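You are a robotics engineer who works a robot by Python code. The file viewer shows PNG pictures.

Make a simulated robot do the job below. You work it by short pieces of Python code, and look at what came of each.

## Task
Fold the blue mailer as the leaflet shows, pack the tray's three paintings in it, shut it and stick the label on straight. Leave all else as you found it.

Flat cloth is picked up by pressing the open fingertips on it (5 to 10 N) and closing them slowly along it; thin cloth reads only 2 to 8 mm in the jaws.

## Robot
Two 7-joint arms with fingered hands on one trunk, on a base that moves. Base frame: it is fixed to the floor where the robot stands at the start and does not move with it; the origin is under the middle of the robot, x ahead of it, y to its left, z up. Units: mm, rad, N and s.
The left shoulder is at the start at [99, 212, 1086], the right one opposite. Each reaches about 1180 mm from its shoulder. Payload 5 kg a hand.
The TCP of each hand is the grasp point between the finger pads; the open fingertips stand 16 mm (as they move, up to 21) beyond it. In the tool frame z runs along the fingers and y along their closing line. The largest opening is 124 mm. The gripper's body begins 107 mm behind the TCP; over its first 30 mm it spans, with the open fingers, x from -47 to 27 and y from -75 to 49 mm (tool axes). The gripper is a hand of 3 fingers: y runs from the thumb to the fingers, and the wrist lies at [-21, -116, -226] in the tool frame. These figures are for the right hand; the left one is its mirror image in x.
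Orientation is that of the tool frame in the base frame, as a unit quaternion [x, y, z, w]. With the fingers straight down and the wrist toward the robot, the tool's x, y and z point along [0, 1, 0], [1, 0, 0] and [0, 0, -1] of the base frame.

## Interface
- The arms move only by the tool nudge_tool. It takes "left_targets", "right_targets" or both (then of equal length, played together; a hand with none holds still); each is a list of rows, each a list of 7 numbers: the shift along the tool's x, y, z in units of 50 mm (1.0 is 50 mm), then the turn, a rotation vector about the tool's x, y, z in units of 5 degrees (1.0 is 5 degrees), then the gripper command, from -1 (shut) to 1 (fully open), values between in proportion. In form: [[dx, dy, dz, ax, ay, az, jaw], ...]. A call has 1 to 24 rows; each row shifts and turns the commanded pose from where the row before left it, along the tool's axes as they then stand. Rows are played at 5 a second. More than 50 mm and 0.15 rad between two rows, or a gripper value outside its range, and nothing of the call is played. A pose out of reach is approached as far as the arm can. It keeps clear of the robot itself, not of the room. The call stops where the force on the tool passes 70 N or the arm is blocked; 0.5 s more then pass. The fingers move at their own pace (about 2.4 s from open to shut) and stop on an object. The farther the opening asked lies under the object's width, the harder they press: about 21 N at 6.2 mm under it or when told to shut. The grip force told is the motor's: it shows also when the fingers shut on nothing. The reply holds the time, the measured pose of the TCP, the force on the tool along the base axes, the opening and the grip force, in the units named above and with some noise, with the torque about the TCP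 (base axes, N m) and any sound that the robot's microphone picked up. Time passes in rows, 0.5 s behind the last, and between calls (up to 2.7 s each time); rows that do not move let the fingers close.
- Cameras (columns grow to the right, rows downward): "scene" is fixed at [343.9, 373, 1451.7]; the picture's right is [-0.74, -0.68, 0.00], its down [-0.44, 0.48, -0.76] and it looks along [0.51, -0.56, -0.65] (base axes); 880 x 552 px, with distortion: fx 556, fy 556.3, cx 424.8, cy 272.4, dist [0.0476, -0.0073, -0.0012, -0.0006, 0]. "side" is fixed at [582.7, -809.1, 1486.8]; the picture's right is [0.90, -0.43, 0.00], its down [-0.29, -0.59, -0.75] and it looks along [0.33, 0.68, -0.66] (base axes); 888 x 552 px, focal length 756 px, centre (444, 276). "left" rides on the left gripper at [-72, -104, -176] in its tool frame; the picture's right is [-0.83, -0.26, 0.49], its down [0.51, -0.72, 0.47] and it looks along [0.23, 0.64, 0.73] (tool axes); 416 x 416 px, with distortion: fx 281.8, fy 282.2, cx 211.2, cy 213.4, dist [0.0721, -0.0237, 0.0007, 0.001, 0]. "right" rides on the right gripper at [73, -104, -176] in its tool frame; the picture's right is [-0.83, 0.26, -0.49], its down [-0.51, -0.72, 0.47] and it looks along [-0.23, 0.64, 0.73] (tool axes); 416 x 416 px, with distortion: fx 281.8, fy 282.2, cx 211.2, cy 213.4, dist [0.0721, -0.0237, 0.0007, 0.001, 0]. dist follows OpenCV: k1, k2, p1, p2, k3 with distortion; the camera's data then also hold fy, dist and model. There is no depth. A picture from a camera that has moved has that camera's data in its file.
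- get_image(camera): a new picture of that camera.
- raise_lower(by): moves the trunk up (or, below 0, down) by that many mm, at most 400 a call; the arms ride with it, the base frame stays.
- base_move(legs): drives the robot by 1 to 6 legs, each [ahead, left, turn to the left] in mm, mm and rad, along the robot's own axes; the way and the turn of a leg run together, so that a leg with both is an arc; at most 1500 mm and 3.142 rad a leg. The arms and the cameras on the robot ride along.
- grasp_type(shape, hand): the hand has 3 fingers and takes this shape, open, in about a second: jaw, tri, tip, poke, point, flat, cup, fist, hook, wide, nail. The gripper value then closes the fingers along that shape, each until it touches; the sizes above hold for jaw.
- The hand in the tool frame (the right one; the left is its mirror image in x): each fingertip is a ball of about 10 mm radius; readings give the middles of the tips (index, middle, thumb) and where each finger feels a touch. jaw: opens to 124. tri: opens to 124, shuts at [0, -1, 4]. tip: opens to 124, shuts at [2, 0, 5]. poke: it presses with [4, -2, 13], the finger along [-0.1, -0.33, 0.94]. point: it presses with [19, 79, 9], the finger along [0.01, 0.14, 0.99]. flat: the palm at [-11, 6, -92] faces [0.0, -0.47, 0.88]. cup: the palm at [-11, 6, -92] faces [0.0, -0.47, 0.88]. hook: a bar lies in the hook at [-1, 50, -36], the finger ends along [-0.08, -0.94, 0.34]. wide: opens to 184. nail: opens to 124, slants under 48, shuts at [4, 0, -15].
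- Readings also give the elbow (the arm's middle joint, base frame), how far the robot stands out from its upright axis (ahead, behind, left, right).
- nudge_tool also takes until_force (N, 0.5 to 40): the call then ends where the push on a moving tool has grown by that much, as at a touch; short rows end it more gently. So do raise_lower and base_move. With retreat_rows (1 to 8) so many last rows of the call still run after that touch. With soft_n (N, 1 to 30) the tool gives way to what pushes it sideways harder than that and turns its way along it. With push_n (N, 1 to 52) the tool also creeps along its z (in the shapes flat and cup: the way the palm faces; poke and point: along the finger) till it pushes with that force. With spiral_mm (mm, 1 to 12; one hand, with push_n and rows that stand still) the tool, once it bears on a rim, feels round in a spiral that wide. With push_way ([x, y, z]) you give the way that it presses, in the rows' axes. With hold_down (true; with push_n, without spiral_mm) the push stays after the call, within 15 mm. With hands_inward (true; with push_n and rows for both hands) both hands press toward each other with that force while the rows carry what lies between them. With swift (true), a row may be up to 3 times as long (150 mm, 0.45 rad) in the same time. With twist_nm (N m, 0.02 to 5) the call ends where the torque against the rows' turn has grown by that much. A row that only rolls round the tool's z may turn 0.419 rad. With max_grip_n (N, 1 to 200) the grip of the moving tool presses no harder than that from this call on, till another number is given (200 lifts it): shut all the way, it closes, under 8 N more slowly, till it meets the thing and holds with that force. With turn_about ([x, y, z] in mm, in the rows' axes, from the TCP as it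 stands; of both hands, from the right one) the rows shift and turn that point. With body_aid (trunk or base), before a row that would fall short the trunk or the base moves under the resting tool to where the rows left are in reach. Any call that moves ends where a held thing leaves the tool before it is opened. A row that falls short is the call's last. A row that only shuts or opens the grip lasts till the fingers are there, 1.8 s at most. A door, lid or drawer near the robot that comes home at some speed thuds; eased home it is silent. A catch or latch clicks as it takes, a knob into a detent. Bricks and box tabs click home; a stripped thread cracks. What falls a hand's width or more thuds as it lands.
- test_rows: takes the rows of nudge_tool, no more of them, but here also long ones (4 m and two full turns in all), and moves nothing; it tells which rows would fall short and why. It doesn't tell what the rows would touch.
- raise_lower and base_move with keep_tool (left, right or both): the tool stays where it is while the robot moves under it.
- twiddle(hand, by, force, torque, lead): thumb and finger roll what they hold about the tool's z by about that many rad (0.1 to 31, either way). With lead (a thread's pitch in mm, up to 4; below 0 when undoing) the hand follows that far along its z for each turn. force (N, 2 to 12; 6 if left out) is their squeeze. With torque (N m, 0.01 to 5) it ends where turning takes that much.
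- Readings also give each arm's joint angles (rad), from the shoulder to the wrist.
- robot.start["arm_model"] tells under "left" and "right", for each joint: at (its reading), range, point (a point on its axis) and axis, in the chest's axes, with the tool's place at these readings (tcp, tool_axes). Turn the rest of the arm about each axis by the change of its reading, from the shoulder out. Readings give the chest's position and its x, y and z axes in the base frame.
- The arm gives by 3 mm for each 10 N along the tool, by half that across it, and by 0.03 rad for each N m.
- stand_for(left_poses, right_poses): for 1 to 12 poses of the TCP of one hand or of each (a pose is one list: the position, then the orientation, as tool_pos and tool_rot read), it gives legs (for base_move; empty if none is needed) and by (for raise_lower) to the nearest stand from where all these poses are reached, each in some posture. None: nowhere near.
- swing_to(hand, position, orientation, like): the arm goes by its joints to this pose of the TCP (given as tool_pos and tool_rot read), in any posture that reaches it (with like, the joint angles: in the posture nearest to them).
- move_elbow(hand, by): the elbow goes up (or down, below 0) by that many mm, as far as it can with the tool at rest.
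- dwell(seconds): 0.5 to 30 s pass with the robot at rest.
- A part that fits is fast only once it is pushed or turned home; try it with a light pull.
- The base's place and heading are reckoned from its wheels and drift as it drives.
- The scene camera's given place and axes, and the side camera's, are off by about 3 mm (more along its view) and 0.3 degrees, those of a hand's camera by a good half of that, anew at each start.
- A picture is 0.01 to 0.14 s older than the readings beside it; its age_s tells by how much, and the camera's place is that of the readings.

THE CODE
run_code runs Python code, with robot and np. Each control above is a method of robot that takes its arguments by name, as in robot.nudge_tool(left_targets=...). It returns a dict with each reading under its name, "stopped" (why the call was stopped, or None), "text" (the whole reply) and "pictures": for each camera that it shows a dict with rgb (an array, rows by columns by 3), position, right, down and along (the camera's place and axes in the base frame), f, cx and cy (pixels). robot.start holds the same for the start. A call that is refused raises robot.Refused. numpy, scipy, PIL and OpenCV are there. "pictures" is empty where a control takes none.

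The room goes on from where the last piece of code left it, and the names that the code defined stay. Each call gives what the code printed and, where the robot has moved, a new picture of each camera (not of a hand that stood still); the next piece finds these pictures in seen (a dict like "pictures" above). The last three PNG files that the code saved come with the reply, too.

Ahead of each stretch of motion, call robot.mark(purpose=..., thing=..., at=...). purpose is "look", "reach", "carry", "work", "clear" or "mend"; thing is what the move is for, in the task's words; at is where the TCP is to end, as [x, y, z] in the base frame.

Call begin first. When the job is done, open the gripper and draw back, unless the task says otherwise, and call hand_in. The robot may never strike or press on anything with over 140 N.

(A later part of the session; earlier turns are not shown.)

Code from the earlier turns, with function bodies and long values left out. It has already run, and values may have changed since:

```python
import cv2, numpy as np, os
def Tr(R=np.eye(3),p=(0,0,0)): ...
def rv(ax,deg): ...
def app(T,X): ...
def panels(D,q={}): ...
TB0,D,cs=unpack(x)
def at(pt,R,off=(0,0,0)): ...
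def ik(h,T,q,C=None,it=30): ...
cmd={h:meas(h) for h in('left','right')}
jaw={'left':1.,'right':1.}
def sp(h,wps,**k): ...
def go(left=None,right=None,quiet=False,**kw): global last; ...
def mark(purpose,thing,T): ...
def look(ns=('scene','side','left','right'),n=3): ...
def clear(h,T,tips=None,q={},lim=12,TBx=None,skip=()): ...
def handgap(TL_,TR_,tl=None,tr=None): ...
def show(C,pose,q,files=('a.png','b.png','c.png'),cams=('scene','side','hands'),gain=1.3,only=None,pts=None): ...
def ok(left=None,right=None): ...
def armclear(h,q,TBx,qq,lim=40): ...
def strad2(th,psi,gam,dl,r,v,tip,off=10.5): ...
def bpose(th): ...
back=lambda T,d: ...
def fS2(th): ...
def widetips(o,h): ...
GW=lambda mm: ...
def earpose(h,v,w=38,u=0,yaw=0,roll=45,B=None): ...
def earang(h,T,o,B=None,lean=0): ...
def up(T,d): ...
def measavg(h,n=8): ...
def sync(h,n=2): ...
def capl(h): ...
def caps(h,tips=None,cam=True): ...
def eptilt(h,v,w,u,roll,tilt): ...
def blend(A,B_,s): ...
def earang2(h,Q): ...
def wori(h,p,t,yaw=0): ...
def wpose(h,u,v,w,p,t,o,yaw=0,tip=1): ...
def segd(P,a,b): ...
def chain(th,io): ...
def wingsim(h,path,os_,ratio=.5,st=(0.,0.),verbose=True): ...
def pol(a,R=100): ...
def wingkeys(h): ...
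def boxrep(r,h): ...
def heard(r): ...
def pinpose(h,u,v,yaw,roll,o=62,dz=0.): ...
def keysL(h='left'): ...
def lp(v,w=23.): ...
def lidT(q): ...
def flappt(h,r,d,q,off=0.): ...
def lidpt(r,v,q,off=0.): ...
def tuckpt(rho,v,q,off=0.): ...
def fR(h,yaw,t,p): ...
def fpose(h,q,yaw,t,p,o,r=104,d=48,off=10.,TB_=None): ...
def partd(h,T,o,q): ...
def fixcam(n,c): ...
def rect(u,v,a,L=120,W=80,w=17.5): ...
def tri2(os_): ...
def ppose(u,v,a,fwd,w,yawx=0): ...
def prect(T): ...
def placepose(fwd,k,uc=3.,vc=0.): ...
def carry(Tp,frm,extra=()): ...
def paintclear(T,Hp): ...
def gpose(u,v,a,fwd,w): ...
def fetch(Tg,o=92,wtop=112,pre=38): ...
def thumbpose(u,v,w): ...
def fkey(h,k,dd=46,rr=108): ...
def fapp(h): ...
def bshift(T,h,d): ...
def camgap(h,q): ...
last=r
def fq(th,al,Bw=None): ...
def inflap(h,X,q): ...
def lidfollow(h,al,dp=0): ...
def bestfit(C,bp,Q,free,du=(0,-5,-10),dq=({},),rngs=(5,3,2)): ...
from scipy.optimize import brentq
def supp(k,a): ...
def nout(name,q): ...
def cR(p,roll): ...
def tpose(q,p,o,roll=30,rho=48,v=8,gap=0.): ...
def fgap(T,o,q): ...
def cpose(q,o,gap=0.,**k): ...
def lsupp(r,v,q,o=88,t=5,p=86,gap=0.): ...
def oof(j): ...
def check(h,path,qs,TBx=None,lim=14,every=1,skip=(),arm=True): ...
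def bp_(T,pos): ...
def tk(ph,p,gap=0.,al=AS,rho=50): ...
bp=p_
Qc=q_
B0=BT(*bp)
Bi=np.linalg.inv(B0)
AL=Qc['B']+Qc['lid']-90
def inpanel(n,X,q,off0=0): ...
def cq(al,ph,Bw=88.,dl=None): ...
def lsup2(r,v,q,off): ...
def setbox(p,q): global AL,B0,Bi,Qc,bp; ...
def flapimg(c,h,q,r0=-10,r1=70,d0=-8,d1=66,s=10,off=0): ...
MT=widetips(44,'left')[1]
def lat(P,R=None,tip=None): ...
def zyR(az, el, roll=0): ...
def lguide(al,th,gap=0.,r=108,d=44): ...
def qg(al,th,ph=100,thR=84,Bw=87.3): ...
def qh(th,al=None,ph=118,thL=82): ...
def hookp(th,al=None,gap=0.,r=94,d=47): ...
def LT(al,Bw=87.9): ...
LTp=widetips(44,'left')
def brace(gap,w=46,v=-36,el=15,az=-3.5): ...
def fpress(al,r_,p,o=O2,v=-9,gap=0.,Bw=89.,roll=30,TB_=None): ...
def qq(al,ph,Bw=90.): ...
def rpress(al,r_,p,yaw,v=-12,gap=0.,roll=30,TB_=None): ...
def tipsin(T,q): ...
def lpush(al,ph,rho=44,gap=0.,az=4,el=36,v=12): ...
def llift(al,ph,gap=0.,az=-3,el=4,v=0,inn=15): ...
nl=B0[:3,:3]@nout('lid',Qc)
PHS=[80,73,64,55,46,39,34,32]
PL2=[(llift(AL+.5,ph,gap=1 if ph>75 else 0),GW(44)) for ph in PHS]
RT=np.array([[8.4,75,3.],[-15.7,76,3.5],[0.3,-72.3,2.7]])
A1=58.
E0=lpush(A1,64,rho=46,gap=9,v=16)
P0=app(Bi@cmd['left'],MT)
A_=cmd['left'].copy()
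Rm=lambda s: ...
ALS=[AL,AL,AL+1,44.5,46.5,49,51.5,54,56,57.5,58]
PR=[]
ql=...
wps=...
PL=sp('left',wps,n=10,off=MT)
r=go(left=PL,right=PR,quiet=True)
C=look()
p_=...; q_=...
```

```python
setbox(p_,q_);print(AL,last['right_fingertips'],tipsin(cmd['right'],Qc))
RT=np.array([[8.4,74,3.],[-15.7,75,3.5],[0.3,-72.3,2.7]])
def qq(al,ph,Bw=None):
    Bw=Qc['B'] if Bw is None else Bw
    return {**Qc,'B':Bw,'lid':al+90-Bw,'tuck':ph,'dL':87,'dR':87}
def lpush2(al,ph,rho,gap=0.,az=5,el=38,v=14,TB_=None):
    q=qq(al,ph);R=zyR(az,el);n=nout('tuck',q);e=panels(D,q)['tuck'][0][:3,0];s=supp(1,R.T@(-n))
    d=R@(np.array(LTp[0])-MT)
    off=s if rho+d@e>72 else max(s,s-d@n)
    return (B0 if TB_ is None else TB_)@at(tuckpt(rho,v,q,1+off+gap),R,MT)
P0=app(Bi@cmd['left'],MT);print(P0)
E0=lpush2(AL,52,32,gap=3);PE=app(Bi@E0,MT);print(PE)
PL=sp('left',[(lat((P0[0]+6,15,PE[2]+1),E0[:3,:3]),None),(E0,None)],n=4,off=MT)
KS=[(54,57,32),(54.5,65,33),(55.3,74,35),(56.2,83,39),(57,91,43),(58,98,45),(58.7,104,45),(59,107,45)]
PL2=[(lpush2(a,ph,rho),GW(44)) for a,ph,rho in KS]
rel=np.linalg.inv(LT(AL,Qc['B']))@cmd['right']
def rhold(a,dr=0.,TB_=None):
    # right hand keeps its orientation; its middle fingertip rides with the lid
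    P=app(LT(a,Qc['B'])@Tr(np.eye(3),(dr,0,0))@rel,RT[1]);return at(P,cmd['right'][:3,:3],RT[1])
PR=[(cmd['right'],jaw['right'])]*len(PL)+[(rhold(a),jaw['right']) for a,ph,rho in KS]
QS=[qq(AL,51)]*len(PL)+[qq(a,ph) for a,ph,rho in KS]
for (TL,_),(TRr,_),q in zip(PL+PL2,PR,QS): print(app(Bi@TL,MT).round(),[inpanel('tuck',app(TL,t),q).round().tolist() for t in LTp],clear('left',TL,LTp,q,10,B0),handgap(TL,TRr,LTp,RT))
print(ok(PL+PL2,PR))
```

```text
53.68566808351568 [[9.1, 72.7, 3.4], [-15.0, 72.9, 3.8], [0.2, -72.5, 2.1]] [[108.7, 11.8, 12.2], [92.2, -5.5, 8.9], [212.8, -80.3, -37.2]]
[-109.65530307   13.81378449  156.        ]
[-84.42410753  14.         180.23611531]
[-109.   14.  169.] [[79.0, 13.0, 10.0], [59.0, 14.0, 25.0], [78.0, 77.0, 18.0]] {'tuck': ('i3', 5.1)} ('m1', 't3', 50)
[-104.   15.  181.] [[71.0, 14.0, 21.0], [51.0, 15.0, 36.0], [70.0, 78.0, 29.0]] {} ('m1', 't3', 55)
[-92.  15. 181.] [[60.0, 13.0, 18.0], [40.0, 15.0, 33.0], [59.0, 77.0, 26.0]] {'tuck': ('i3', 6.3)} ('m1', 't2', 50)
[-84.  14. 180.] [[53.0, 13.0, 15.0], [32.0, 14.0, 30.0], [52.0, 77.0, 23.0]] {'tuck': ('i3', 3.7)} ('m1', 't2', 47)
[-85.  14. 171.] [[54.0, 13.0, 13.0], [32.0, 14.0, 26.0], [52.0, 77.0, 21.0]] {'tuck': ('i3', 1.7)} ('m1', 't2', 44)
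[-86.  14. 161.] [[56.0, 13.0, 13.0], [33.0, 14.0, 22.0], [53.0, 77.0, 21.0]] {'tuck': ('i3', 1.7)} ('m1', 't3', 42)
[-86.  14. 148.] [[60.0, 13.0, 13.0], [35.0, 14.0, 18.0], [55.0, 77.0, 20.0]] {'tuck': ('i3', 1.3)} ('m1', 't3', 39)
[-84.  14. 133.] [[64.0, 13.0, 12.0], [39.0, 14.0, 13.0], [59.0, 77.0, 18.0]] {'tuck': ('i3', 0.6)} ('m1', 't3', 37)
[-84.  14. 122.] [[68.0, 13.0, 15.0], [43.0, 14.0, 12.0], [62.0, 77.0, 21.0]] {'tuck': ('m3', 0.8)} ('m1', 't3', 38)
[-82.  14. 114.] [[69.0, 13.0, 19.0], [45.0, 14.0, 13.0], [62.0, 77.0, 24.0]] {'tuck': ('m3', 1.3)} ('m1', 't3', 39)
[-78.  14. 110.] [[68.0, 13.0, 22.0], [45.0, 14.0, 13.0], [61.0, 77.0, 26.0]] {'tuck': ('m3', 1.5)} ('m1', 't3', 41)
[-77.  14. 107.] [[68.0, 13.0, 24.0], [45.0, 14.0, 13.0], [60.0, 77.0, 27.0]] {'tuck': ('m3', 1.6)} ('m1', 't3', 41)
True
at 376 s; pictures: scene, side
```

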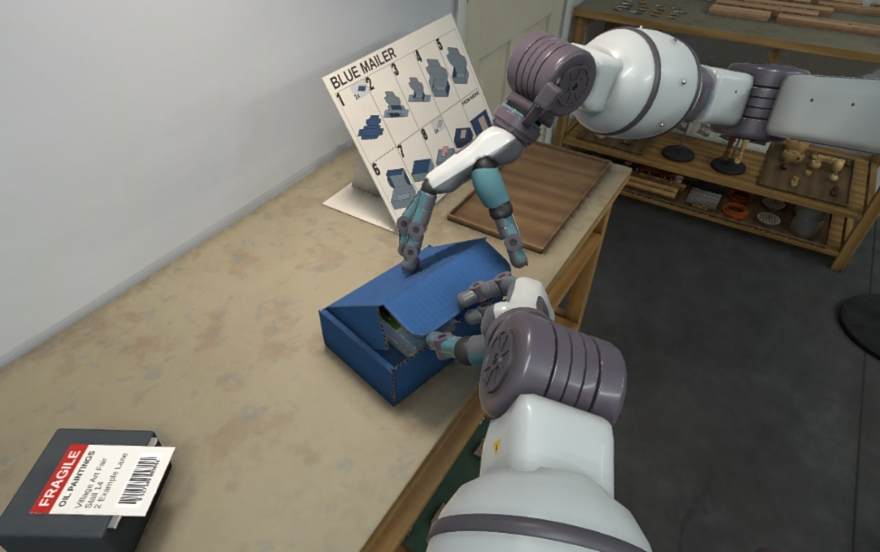

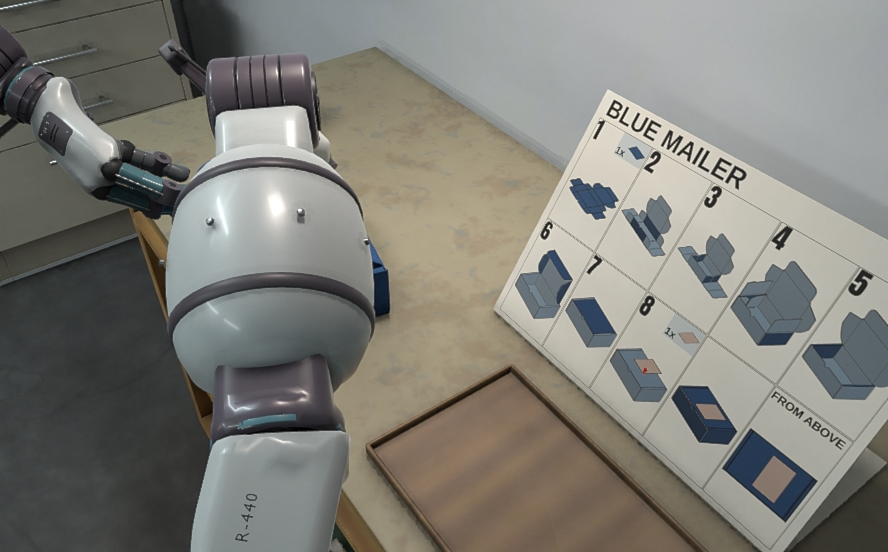

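```python
mark('work','tuck flap of the lid',PL2[-1][0])
r=go(left=PL+PL2,right=PR,quiet=True)
for h in('left','right'): boxrep(r,h)
heard(r)
C=look()
p_,q_=bestfit(C,bp,qq(59,104),['B','F','lid','tuck'],du=(0,5),dq=({},{'lid':2,'tuck':-7},{'lid':-3,'tuck':4},{'lid':4,'tuck':-12}),rngs=(5,3,2,1.5))
show(C,p_,q_,files=('a.png','c.png'),cams=('scene','hands'))
```

```text
378.4 left None open 45.3 0.1 F [-2.1  0.1  1.1] Tq [-0.08 -0.05 -0.06] tcp [-94.3  44.9  98.6]
   tips [[-92.8, 13.2, 89.5], [-78.1, 15.0, 107.9], [-93.9, 77.2, 96.3]] touch [None, [-67.3, 19.5, 105.9], None]
378.4 right None open 125.6 0.0 F [ 1.1 -0.4  0.4] Tq [ 0.02 -0.05 -0.01] tcp [-62.8 -40.2 150. ]
   tips [[-10.4, 9.8, 139.0], [0.8, -9.2, 126.8], [-120.6, -81.3, 160.4]] touch [None, [1.5, -8.4, 113.0], None]
EXTRA ["left joints allow a turn about the tool's z of: [3.84, -1.745]", "right joints allow a turn about the tool's z of: [2.793, -3.491]"]
pose [-21.73  -8.47 -14.09] {'B': (89.9, 40), 'F': (86.7, 34), 'lid': (64.8, 80), 'tuck': (81.9, 15)} n 316 med 0.15 [316, 315, 313, 302, 199, 176, 147, 133]
at 378 s; pictures: scene, right, left, side, a.png, c.png
```

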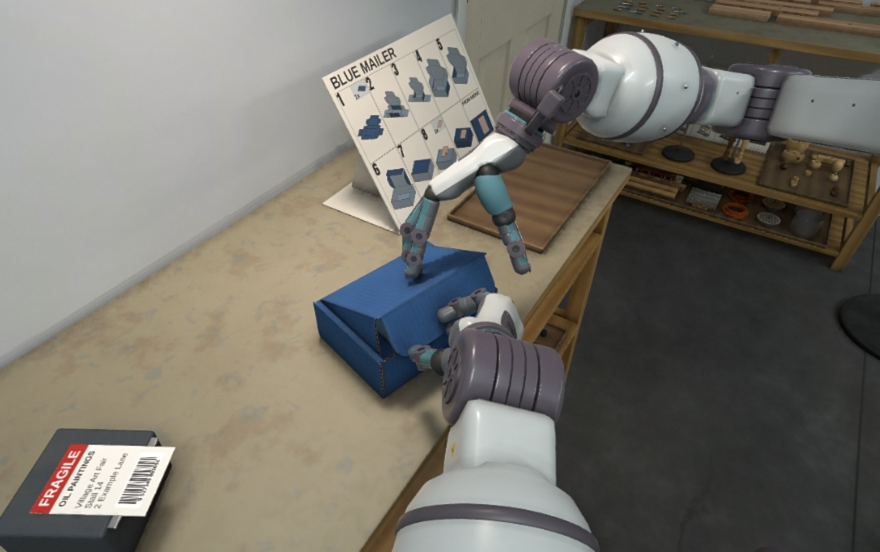

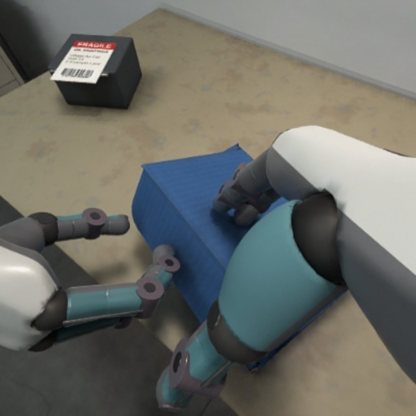

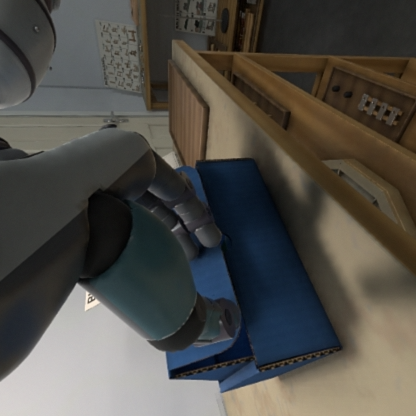

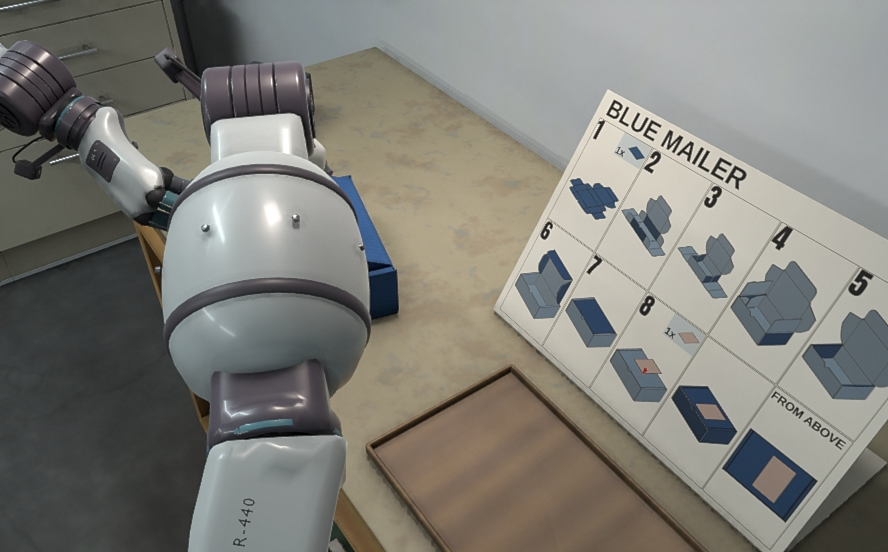

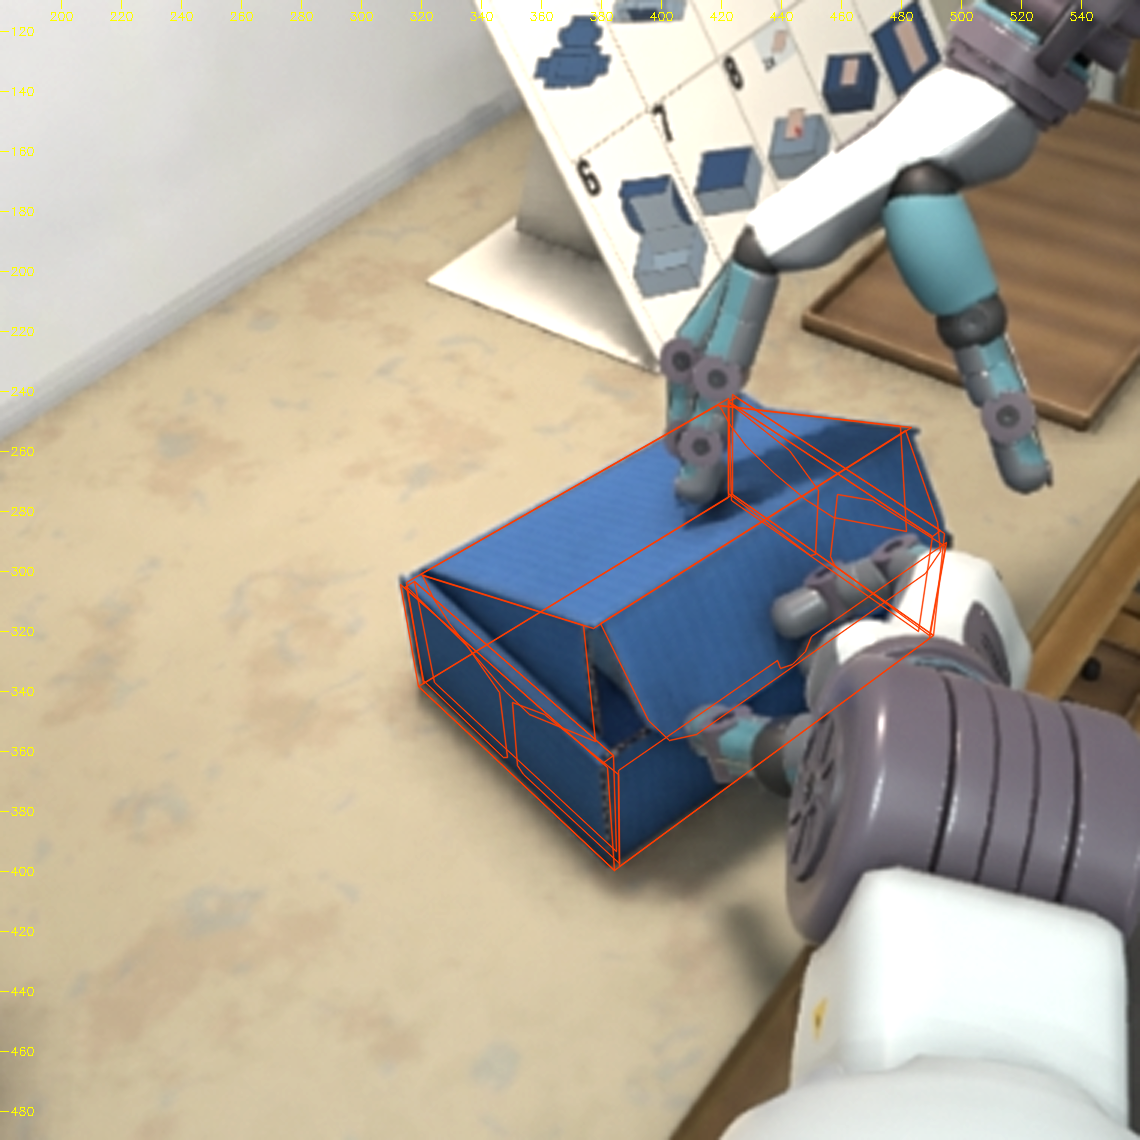

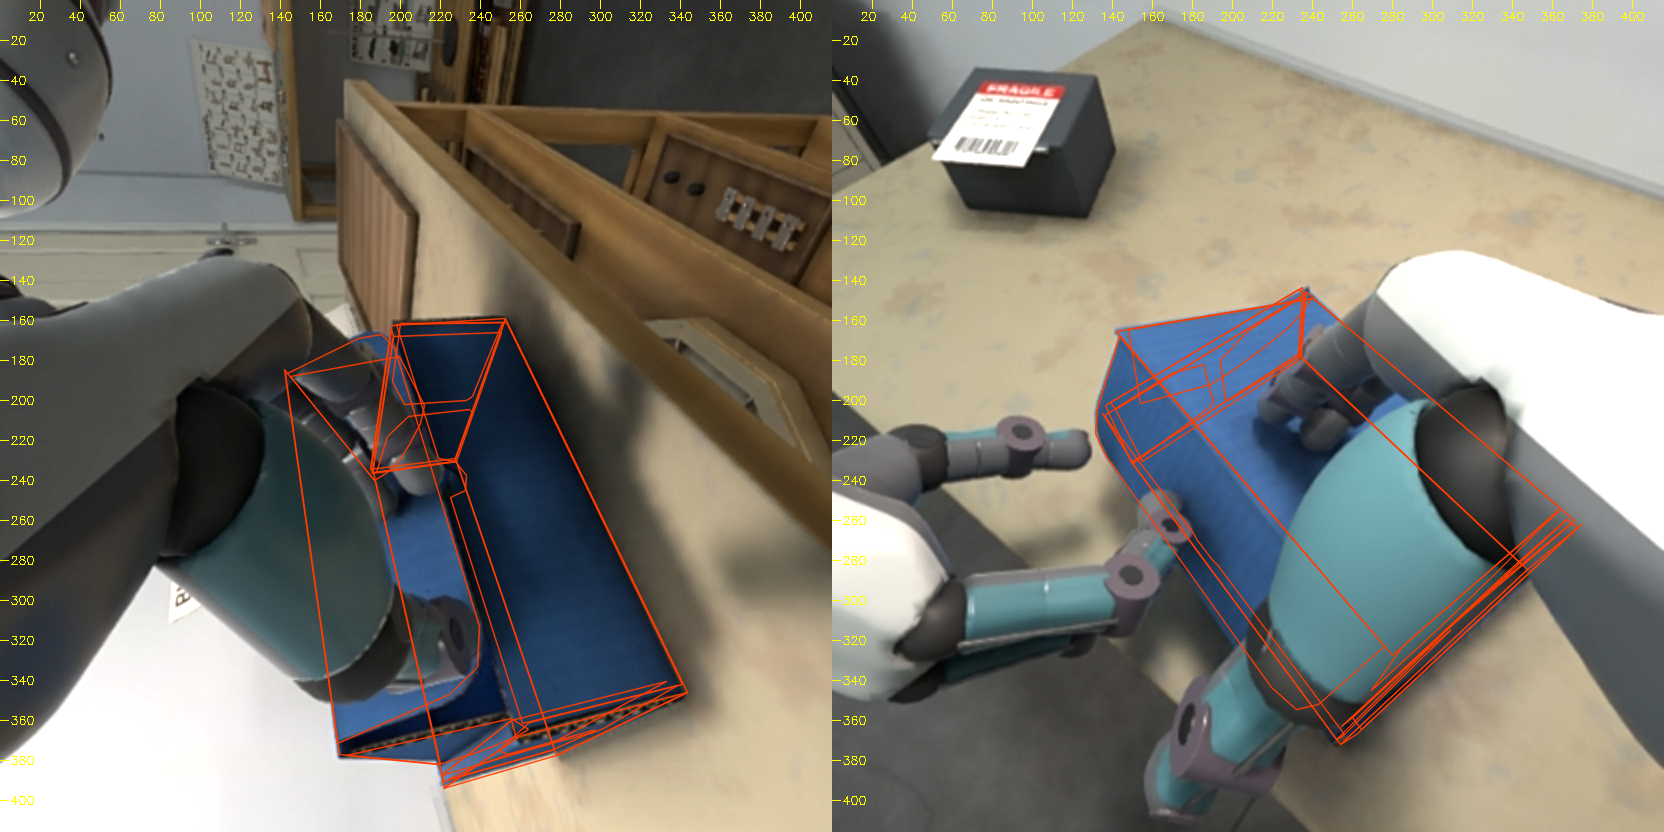

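```python
q_['F']=90.
setbox(p_,q_);print(AL,tipsin(cmd['right'],Qc),[inpanel('tuck',app(cmd['left'],t),Qc) for t in LTp])
rel=np.linalg.inv(LT(AL,Qc['B']))@cmd['right']
KL=[(62.5,78,41,0),(60,74,48,1),(58.5,73,52,1),(58.5,80,51,0),(58.5,88,49,0),(58.5,95,46,-.5),(58.5,101,43,-1),(58.5,106,41,-1.5),(58.5,108,40,-1.5)]
AR=[62.5,60,58.5,58.7,59,59.5,60,60.5,60.7]
PL=[(lpush2(a,ph,rho,gap=g,v=8),GW(44)) for a,ph,rho,g in KL]
PL[0]=(blend(cmd['left'],PL[0][0],.7),GW(44))
PR=[(rhold(a),jaw['right']) for a in AR]
for (TL,_),(TRr,_),(a,ph,_,_) in zip(PL,PR,KL):
    q=qq(a,ph);print(app(Bi@TL,MT).round(),tuckpt(D['tk'],0,q).round(),clear('left',TL,LTp,q,10,B0),handgap(TL,TRr,LTp,RT))
if ok(PL,PR):
    mark('work','tuck flap of the lid',PL[-1][0])
    r=go(left=PL,right=PR,quiet=True)
    for h in('left','right'): boxrep(r,h)
    heard(r)
    C=look()
    p_,q_=bestfit(C,bp,qq(60,103),['B','lid','tuck'],du=(0,5,10),dq=({},{'lid':2,'tuck':-8},{'lid':-2,'tuck':4},{'lid':4,'tuck':-16}),rngs=(5,3,2,1.5))
    show(C,p_,q_,files=('a.png','c.png'),cams=('scene','hands'))
```

```text
64.73173812732853 [[120.2, 10.6, 18.1], [104.4, -6.4, 11.7], [229.3, -83.3, -9.5]] [array([64.7, 10.3, 13.3]), array([39.9, 12. , 10.9]), array([59.4, 74.4, 19.9])]
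[-91.   9. 114.] [-98.   0.  90.] {'tuck': ('m3', -1.4)} ('m1', 't3', 38)
[-97.   8. 122.] [-100.    0.  100.] {'tuck': ('i3', 1.4)} ('m1', 't3', 36)
[-99.   8. 125.] [-100.    0.  106.] {'tuck': ('m3', 2.2)} ('m1', 't3', 36)
[-94.   8. 119.] [-94.   0. 100.] {'tuck': ('m3', 0.7)} ('m1', 't3', 37)
[-88.   8. 115.] [-87.   0.  95.] {'tuck': ('m3', 0.7)} ('m1', 't3', 39)
[-82.   8. 113.] [-80.   0.  91.] {'tuck': ('m3', 0.7)} ('m1', 't3', 39)
[-77.   8. 113.] [-74.   0.  88.] {'tuck': ('m3', 0.4)} ('m1', 't3', 39)
[-73.   8. 113.] [-68.   0.  86.] {'tuck': ('m3', 0.1)} ('m1', 't3', 40)
[-72.   8. 113.] [-66.   0.  86.] {'tuck': ('m3', 0.1)} ('m3', 'i3', 39)
380.8 left None open 45.3 0.1 F [-2.6  0.6  0.8] Tq [-0.01 -0.03 -0.05] tcp [-88.7  39.4 103.8]
   tips [[-88.2, 7.1, 94.5], [-72.0, 9.6, 113.2], [-88.5, 71.6, 101.5]] touch [None, [-61.5, 13.2, 111.0], None]
380.8 right None open 125.7 0.1 F [1.5 0.2 1.8] Tq [ 0.06 -0.17 -0.05] tcp [-70.7 -42.3 156.4]
   tips [[-19.3, 8.9, 145.6], [-7.7, -9.9, 133.4], [-127.6, -84.7, 166.6]] touch [None, [-7.3, -8.4, 120.0], None]
EXTRA ["left joints allow a turn about the tool's z of: [3.84, -4.014]", "right joints allow a turn about the tool's z of: [2.793, -3.491]"]
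pose [-14.06  -9.54 -14.89] {'B': (84.3, 33), 'lid': (69.0, 46), 'tuck': (84.0, 8)} n 211 med 0.16 [211, 209, 207, 203, 203, 202, 201, 199, 174, 152, 149, 92]
at 381 s; pictures: scene, right, left, side, a.png, c.png
```

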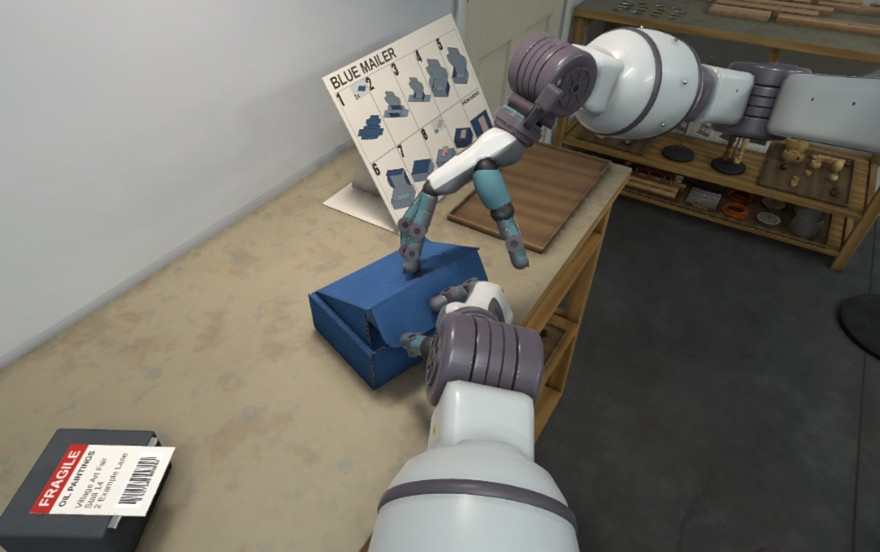

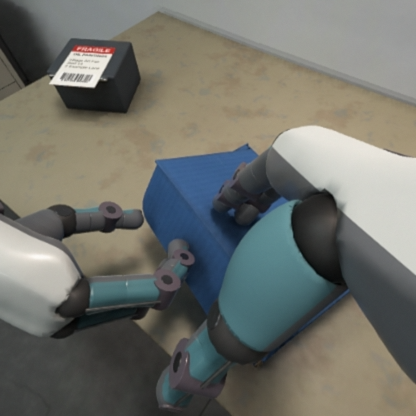

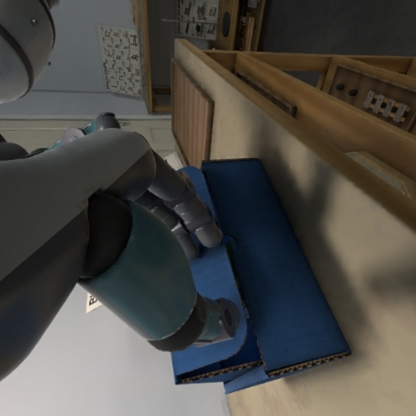

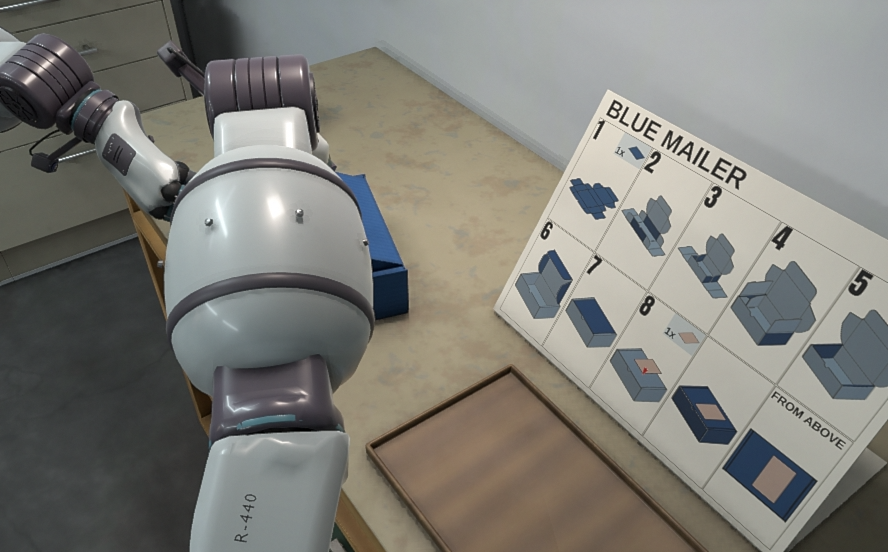

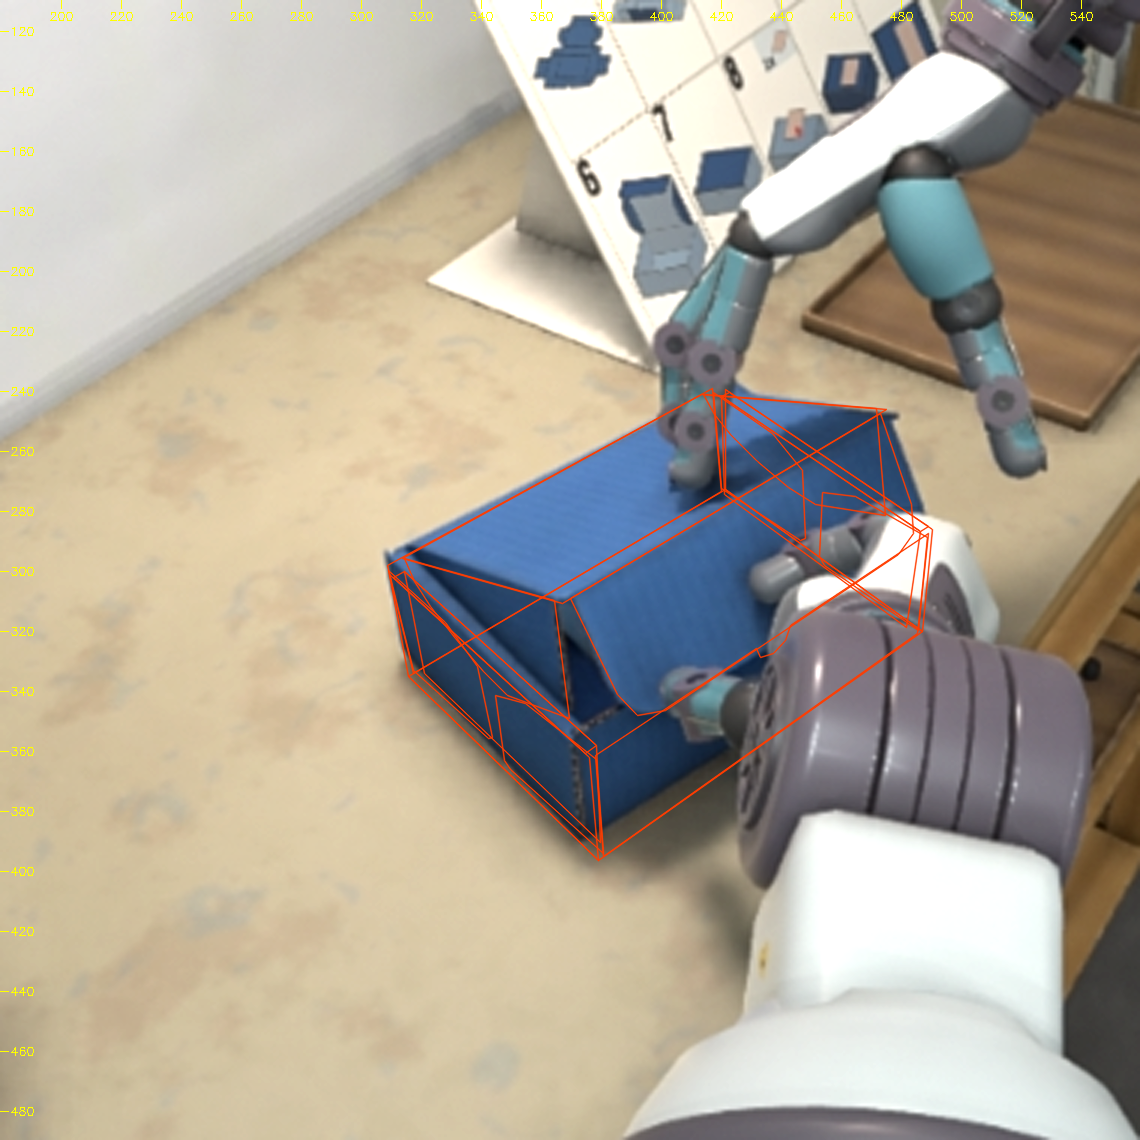

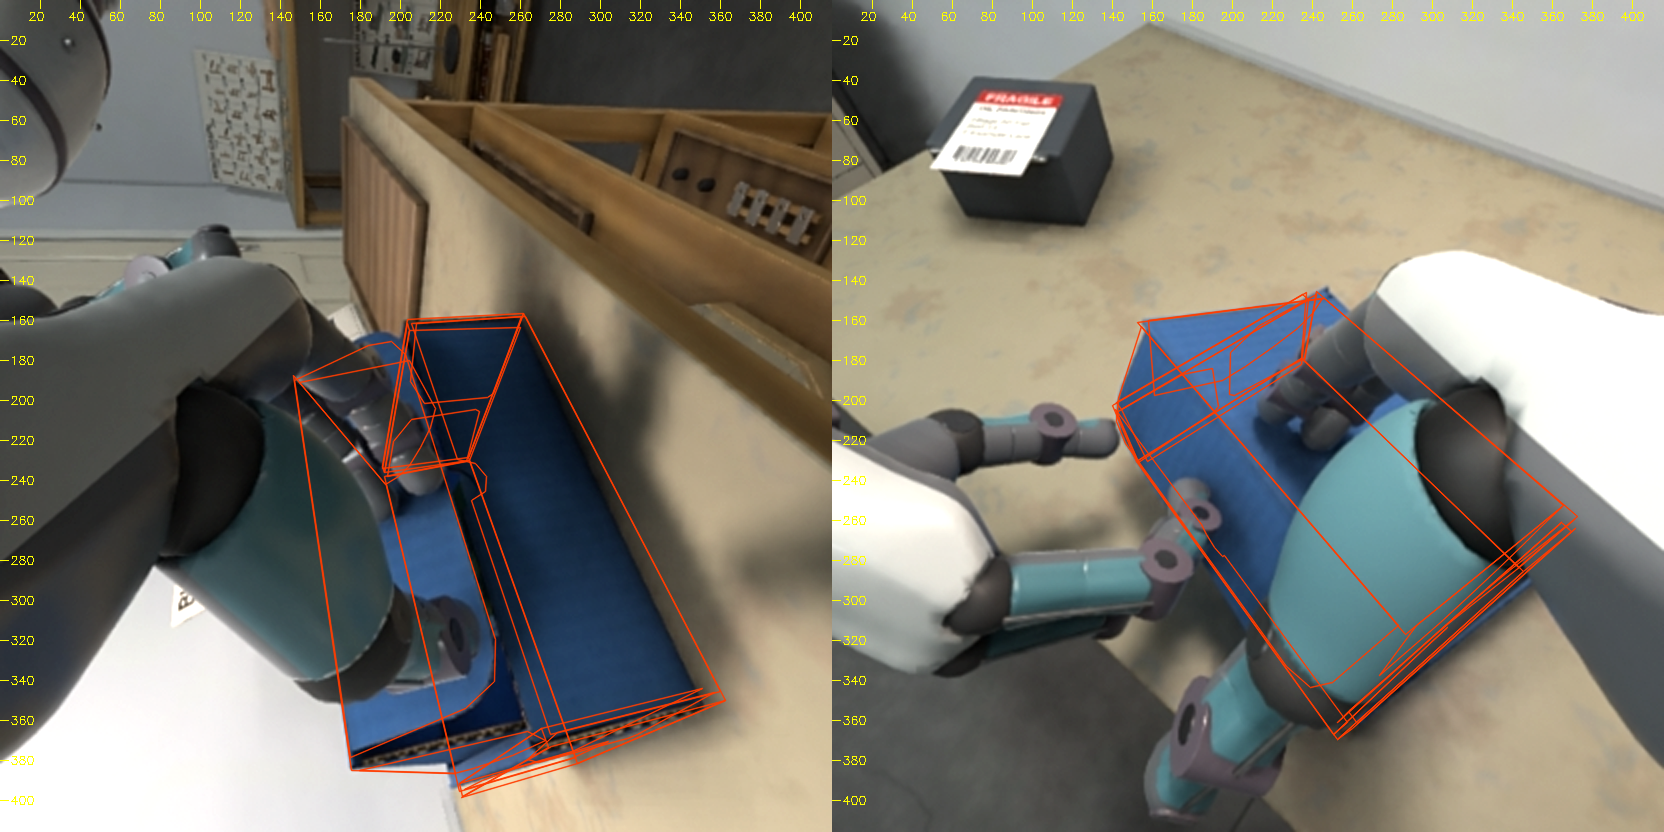

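```python
p_,q_=bestfit(C,[-7.5,-11,-17],qq(63,85,90),['B','lid','tuck'],du=(0,2,-2),dq=({},{'lid':2,'tuck':-3},{'lid':-2,'tuck':4}),rngs=(4,3,2,1.5))
show(C,p_,q_,files=('a.png','c.png'),cams=('scene','hands'))
am=robot.start['arm_model']['right'];print([j['range'] for j in (am['joints'] if isinstance(am,dict) and 'joints' in am else am)] if True else '')
```

```text
pose [ -4.54 -14.66 -17.  ] {'B': (91.3, 64), 'lid': (62.7, 85), 'tuck': (79.4, 18)} n 337 med 0.16 [337, 337, 335, 332, 330, 329, 328, 327, 321]
Traceback (most recent call last):
  File "code223", line 3, in <module>
    am=robot.start['arm_model']['right'];print([j['range'] for j in (am['joints'] if isinstance(am,dict) and 'joints' in am else am)] if True else '')
                                                ~^^^^^^^^^
TypeError: string indices must be integers, not 'str'
at 381 s; pictures: a.png, c.png
```

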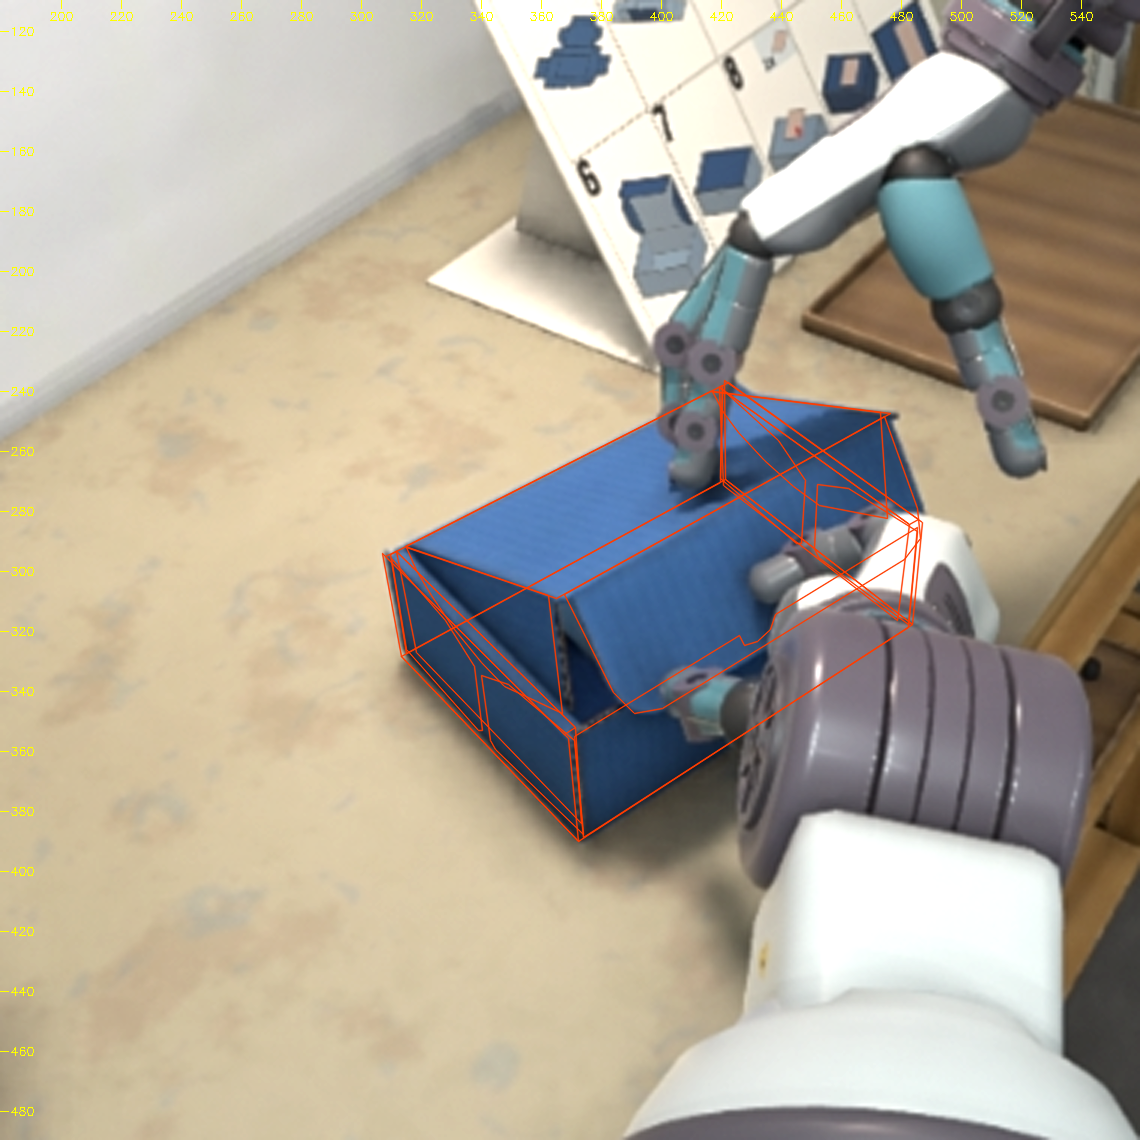

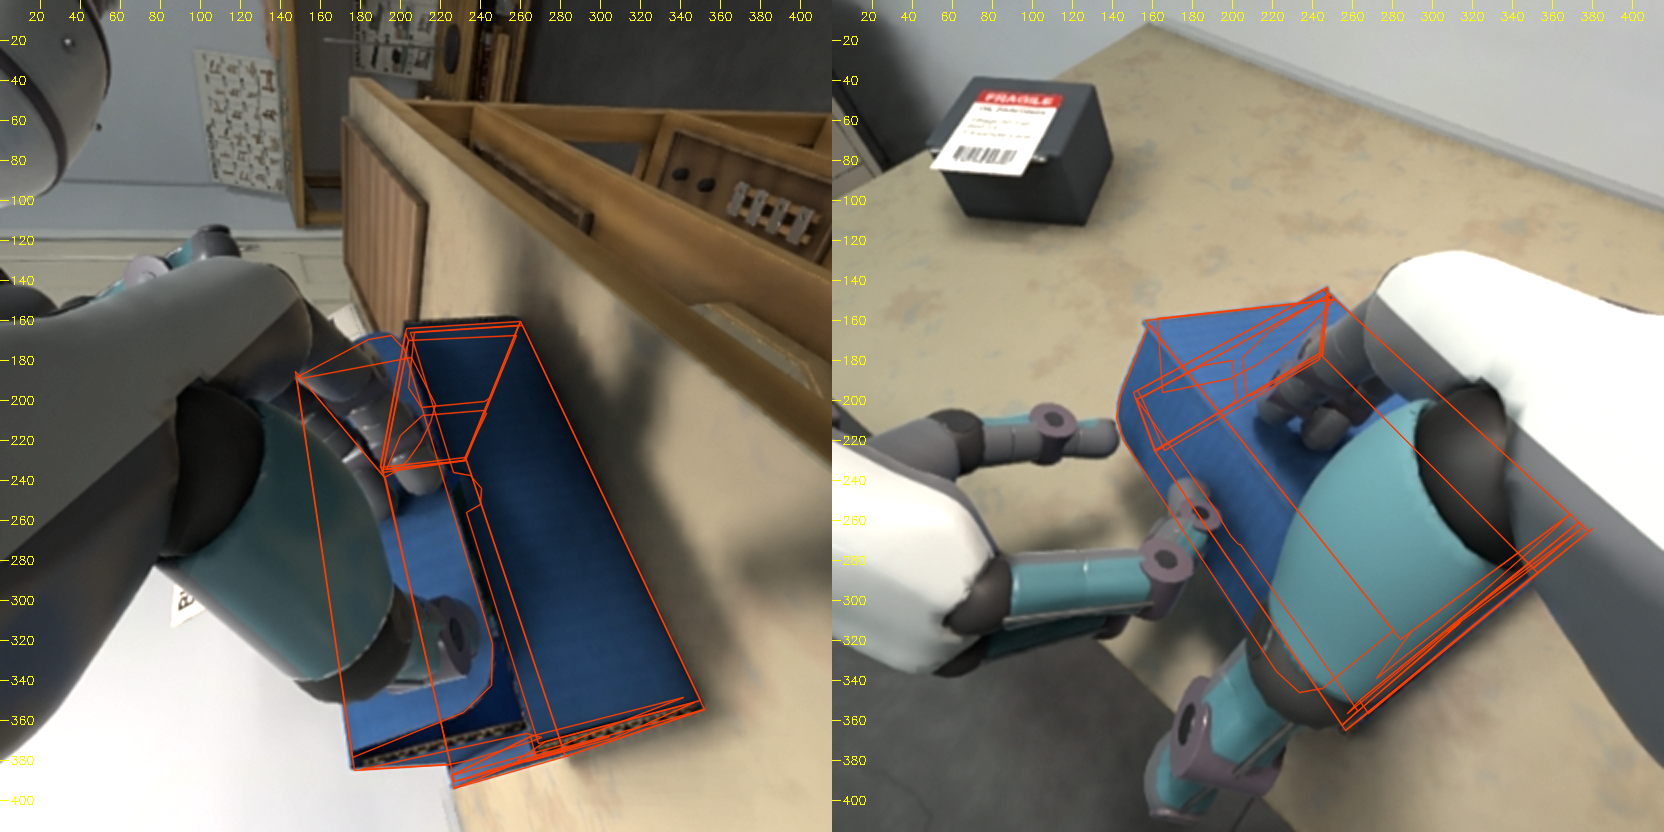

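```python
setbox(p_,q_);print(AL,am.keys(),am.get('range'))
def span(al,yaw,roll,w=52,vf=8,gb=0.,gl=0.,TB_=None):
    q=qq(al,100);n=nout('lid',q);nb=nout('B',q);Tb=panels(D,q)['B'][0]
    def pose(p):
        R=rv((0,0,1),yaw)@cR(p,roll)
        g=[(R@RT[k])@nb-supp(k,R.T@(-nb)) for k in(0,1)];k=int(np.argmin(g))
        return at(app(Tb,(D['a']+w,vf,-(1+gb+supp(k,R.T@(-nb))))),R,RT[k]),k
    def f(p):
        T,_=pose(p);P=app(np.linalg.inv(lidT(q))@T,RT[2]);return -P[2]-1-supp(2,T[:3,:3].T@(-n))-gl
    p=brentq(f,-70,10,xtol=.05);T,k=pose(p);return (B0 if TB_ is None else TB_)@T,p,k
q0=np.array(last['right_joint angles'])
for yaw in(0,15,30):
    for roll in(15,30):
        for al in(48,59,72,91):
            T,p,k=span(al,yaw,roll);q=qq(al,100)
            qr=q0.copy()
            for s in np.linspace(.1,1,10): qr,e,pts=ik('right',blend(cmd['right'],T,s),qr)
            print(yaw,roll,al,'p %.0f'%p,k,[app(Bi@T,t).round().tolist() for t in RT[:2]],'thumb',inpanel('lid',app(T,RT[2]),q).round(),{a:b for a,b in clear('right',T,RT,q,8,B0).items()},qr.round(1),'e%.2f'%e,camgap('right',qr),armclear('right',qr,B0,q))
```

```text
63.962197500791035 dict_keys(['at', 'range', 'point', 'axis', 'slides', 'tcp', 'tool_axes']) [[-1.15192, 2.96706], [-0.40143, 2.56563], [-2.56563, 2.56563], [0.03491, 2.51327], [-2.86234, 2.86234], [-2.00713, 2.00713], [-3.00197, 3.00197]]
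0 15 48 p -48 1 [[91.0, 31.0, 58.0], [87.0, 8.0, 52.0]] thumb [125.  23.  14.] {'B': ('m3', -0.1), 'lid': ('t3', 0.7)} [ 1.8  0.4 -1.2  1.3  1.5 -1.6  1.3] e0.00 45.3 {}
0 15 59 p -38 1 [[89.0, 31.0, 58.0], [86.0, 8.0, 52.0]] thumb [127.  23.  14.] {'B': ('m3', -1.3), 'lid': ('t3', 0.6)} [ 1.8  0.4 -1.2  1.4  1.4 -1.6  1.4] e0.00 45.3 {}
0 15 72 p -27 1 [[87.0, 31.0, 59.0], [85.0, 8.0, 52.0]] thumb [129.  23.  14.] {'B': ('m3', -1.7), 'lid': ('t3', 0.5)} [ 1.8  0.5 -1.2  1.6  1.2 -1.5  1.5] e0.00 45.3 {}
0 15 91 p -10 1 [[85.0, 31.0, 59.0], [85.0, 8.0, 52.0]] thumb [134.  23.  13.] {'F': ('t3', 7.8), 'B': ('m3', -1.7), 'lid': ('i3', -0.7), 'tuck': ('t3', 7.7)} [ 1.7  0.5 -1.2  1.8  0.8 -1.5  1.6] e0.00 45.3 {}
0 30 48 p -46 1 [[95.0, 29.0, 62.0], [87.0, 8.0, 52.0]] thumb [125.  22.  14.] {'B': ('m3', -0.1), 'lid': ('t3', 1.1)} [ 1.7  0.5 -1.1  1.4  1.5 -1.5  1.5] e0.00 45.3 {}
0 30 59 p -37 1 [[92.0, 29.0, 63.0], [86.0, 8.0, 52.0]] thumb [127.  22.  14.] {'B': ('m3', -1.3), 'lid': ('t3', 1.0)} [ 1.7  0.5 -1.1  1.6  1.3 -1.4  1.5] e0.00 45.3 {}
0 30 72 p -26 1 [[90.0, 29.0, 64.0], [85.0, 8.0, 52.0]] thumb [129.  22.  14.] {'B': ('m3', -1.7), 'lid': ('t3', 0.8)} [ 1.7  0.6 -1.1  1.7  1.1 -1.3  1.6] e0.00 45.3 {}
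0 30 91 p -8 1 [[86.0, 29.0, 65.0], [85.0, 8.0, 52.0]] thumb [134.  22.  14.] {'F': ('t3', 7.9), 'B': ('m3', -1.7), 'lid': ('i3', -0.5), 'tuck': ('t3', 7.9)} [ 1.6  0.6 -1.1  1.9  0.7 -1.3  1.7] e0.00 45.3 {}
15 15 48 p -49 0 [[87.0, 8.0, 52.0], [88.0, -15.0, 47.0]] thumb [120. -25.  13.] {'B': ('i3', -0.3), 'lid': ('t3', -0.1)} [ 1.8  0.4 -1.2  1.2  1.5 -1.7  1. ] e0.00 45.3 {}
15 15 59 p -40 0 [[86.0, 8.0, 52.0], [89.0, -15.0, 46.0]] thumb [121. -29.  13.] {'B': ('i3', -1.1), 'lid': ('t3', -0.1)} [ 1.8  0.5 -1.2  1.4  1.4 -1.6  1.1] e0.00 45.3 {}
15 15 72 p -29 0 [[85.0, 8.0, 52.0], [89.0, -15.0, 46.0]] thumb [122. -33.  13.] {'B': ('i3', -1.7), 'lid': ('t3', -0.0)} [ 1.8  0.5 -1.2  1.6  1.3 -1.5  1.1] e0.00 45.3 {}
15 15 91 p -12 0 [[85.0, 8.0, 52.0], [91.0, -14.0, 45.0]] thumb [126. -37.  13.] {'B': ('i3', -1.7), 'lid': ('i2', -0.0)} [ 1.7  0.6 -1.2  1.8  1.  -1.4  1.2] e0.00 45.3 {}
15 30 48 p -46 1 [[90.0, 30.0, 62.0], [87.0, 8.0, 52.0]] thumb [125.  -4.  14.] {'B': ('m3', -0.2), 'lid': ('t3', 1.0)} [ 1.8  0.5 -1.1  1.3  1.6 -1.5  1.2] e0.00 45.3 {}
15 30 59 p -37 1 [[87.0, 30.0, 63.0], [86.0, 8.0, 52.0]] thumb [127.  -8.  14.] {'B': ('m3', -1.4), 'lid': ('t3', 0.9)} [ 1.7  0.5 -1.1  1.5  1.4 -1.4  1.2] e0.00 45.3 {}
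15 30 72 p -29 0 [[85.0, 8.0, 52.0], [86.0, -13.0, 41.0]] thumb [123. -32.  13.] {'B': ('i3', -1.7), 'lid': ('t3', -0.4)} [ 1.7  0.6 -1.1  1.6  1.3 -1.3  1.2] e0.00 45.3 {}
15 30 91 p -13 0 [[85.0, 8.0, 52.0], [89.0, -12.0, 40.0]] thumb [126. -36.  13.] {'B': ('i3', -1.7), 'lid': ('t3', 0.2)} [ 1.6  0.7 -1.1  1.8  1.  -1.2  1.3] e0.00 45.3 {}
30 15 48 p -45 0 [[88.0, 8.0, 52.0], [96.0, -14.0, 47.0]] thumb [111. -51.  13.] {'B': ('i3', 0.6), 'lid': ('t3', -0.0)} [ 1.9  0.4 -1.3  1.2  1.5 -1.7  0.7] e0.00 45.3 {}
30 15 59 p -36 0 [[87.0, 8.0, 52.0], [96.0, -14.0, 46.0]] thumb [109. -58.  12.] {'B': ('i3', -0.2), 'lid': ('t3', -0.6)} [ 1.8  0.5 -1.2  1.3  1.4 -1.6  0.8] e0.00 45.3 {}
30 15 72 p -27 0 [[86.0, 8.0, 52.0], [96.0, -13.0, 46.0]] thumb [108. -65.  13.] {'B': ('i3', -1.1), 'lid': ('t3', -0.3)} [ 1.8  0.5 -1.2  1.5  1.3 -1.5  0.8] e0.00 45.3 {}
30 15 91 p -12 0 [[85.0, 8.0, 52.0], [96.0, -12.0, 45.0]] thumb [110. -70.  13.] {'B': ('i3', -1.7), 'lid': ('t3', 0.1)} [ 1.7  0.6 -1.2  1.7  1.1 -1.3  0.9] e0.00 45.3 {}
30 30 48 p -46 0 [[87.0, 8.0, 52.0], [90.0, -14.0, 43.0]] thumb [112. -50.  13.] {'B': ('i3', 0.1), 'lid': ('t3', 0.3)} [ 1.8  0.4 -1.2  1.2  1.6 -1.6  0.8] e0.00 45.3 {}
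30 30 59 p -38 0 [[87.0, 8.0, 52.0], [91.0, -13.0, 42.0]] thumb [110. -57.  13.] {'B': ('i3', -0.3), 'lid': ('t3', 0.4)} [ 1.7  0.5 -1.1  1.4  1.6 -1.5  0.9] e0.00 45.3 {}
30 30 72 p -28 0 [[86.0, 8.0, 52.0], [92.0, -12.0, 41.0]] thumb [109. -64.  13.] {'B': ('i3', -1.0), 'lid': ('t3', 0.4)} [ 1.7  0.6 -1.1  1.5  1.5 -1.3  0.9] e0.00 45.3 {}
30 30 91 p -13 0 [[85.0, 8.0, 52.0], [94.0, -11.0, 40.0]] thumb [110. -70.  13.] {'B': ('i3', -1.7), 'lid': ('t3', 0.2)} [ 1.6  0.7 -1.1  1.7  1.3 -1.1  0.9] e0.00 45.3 {}
at 381 s; pictures: none, as the robot has not moved
```

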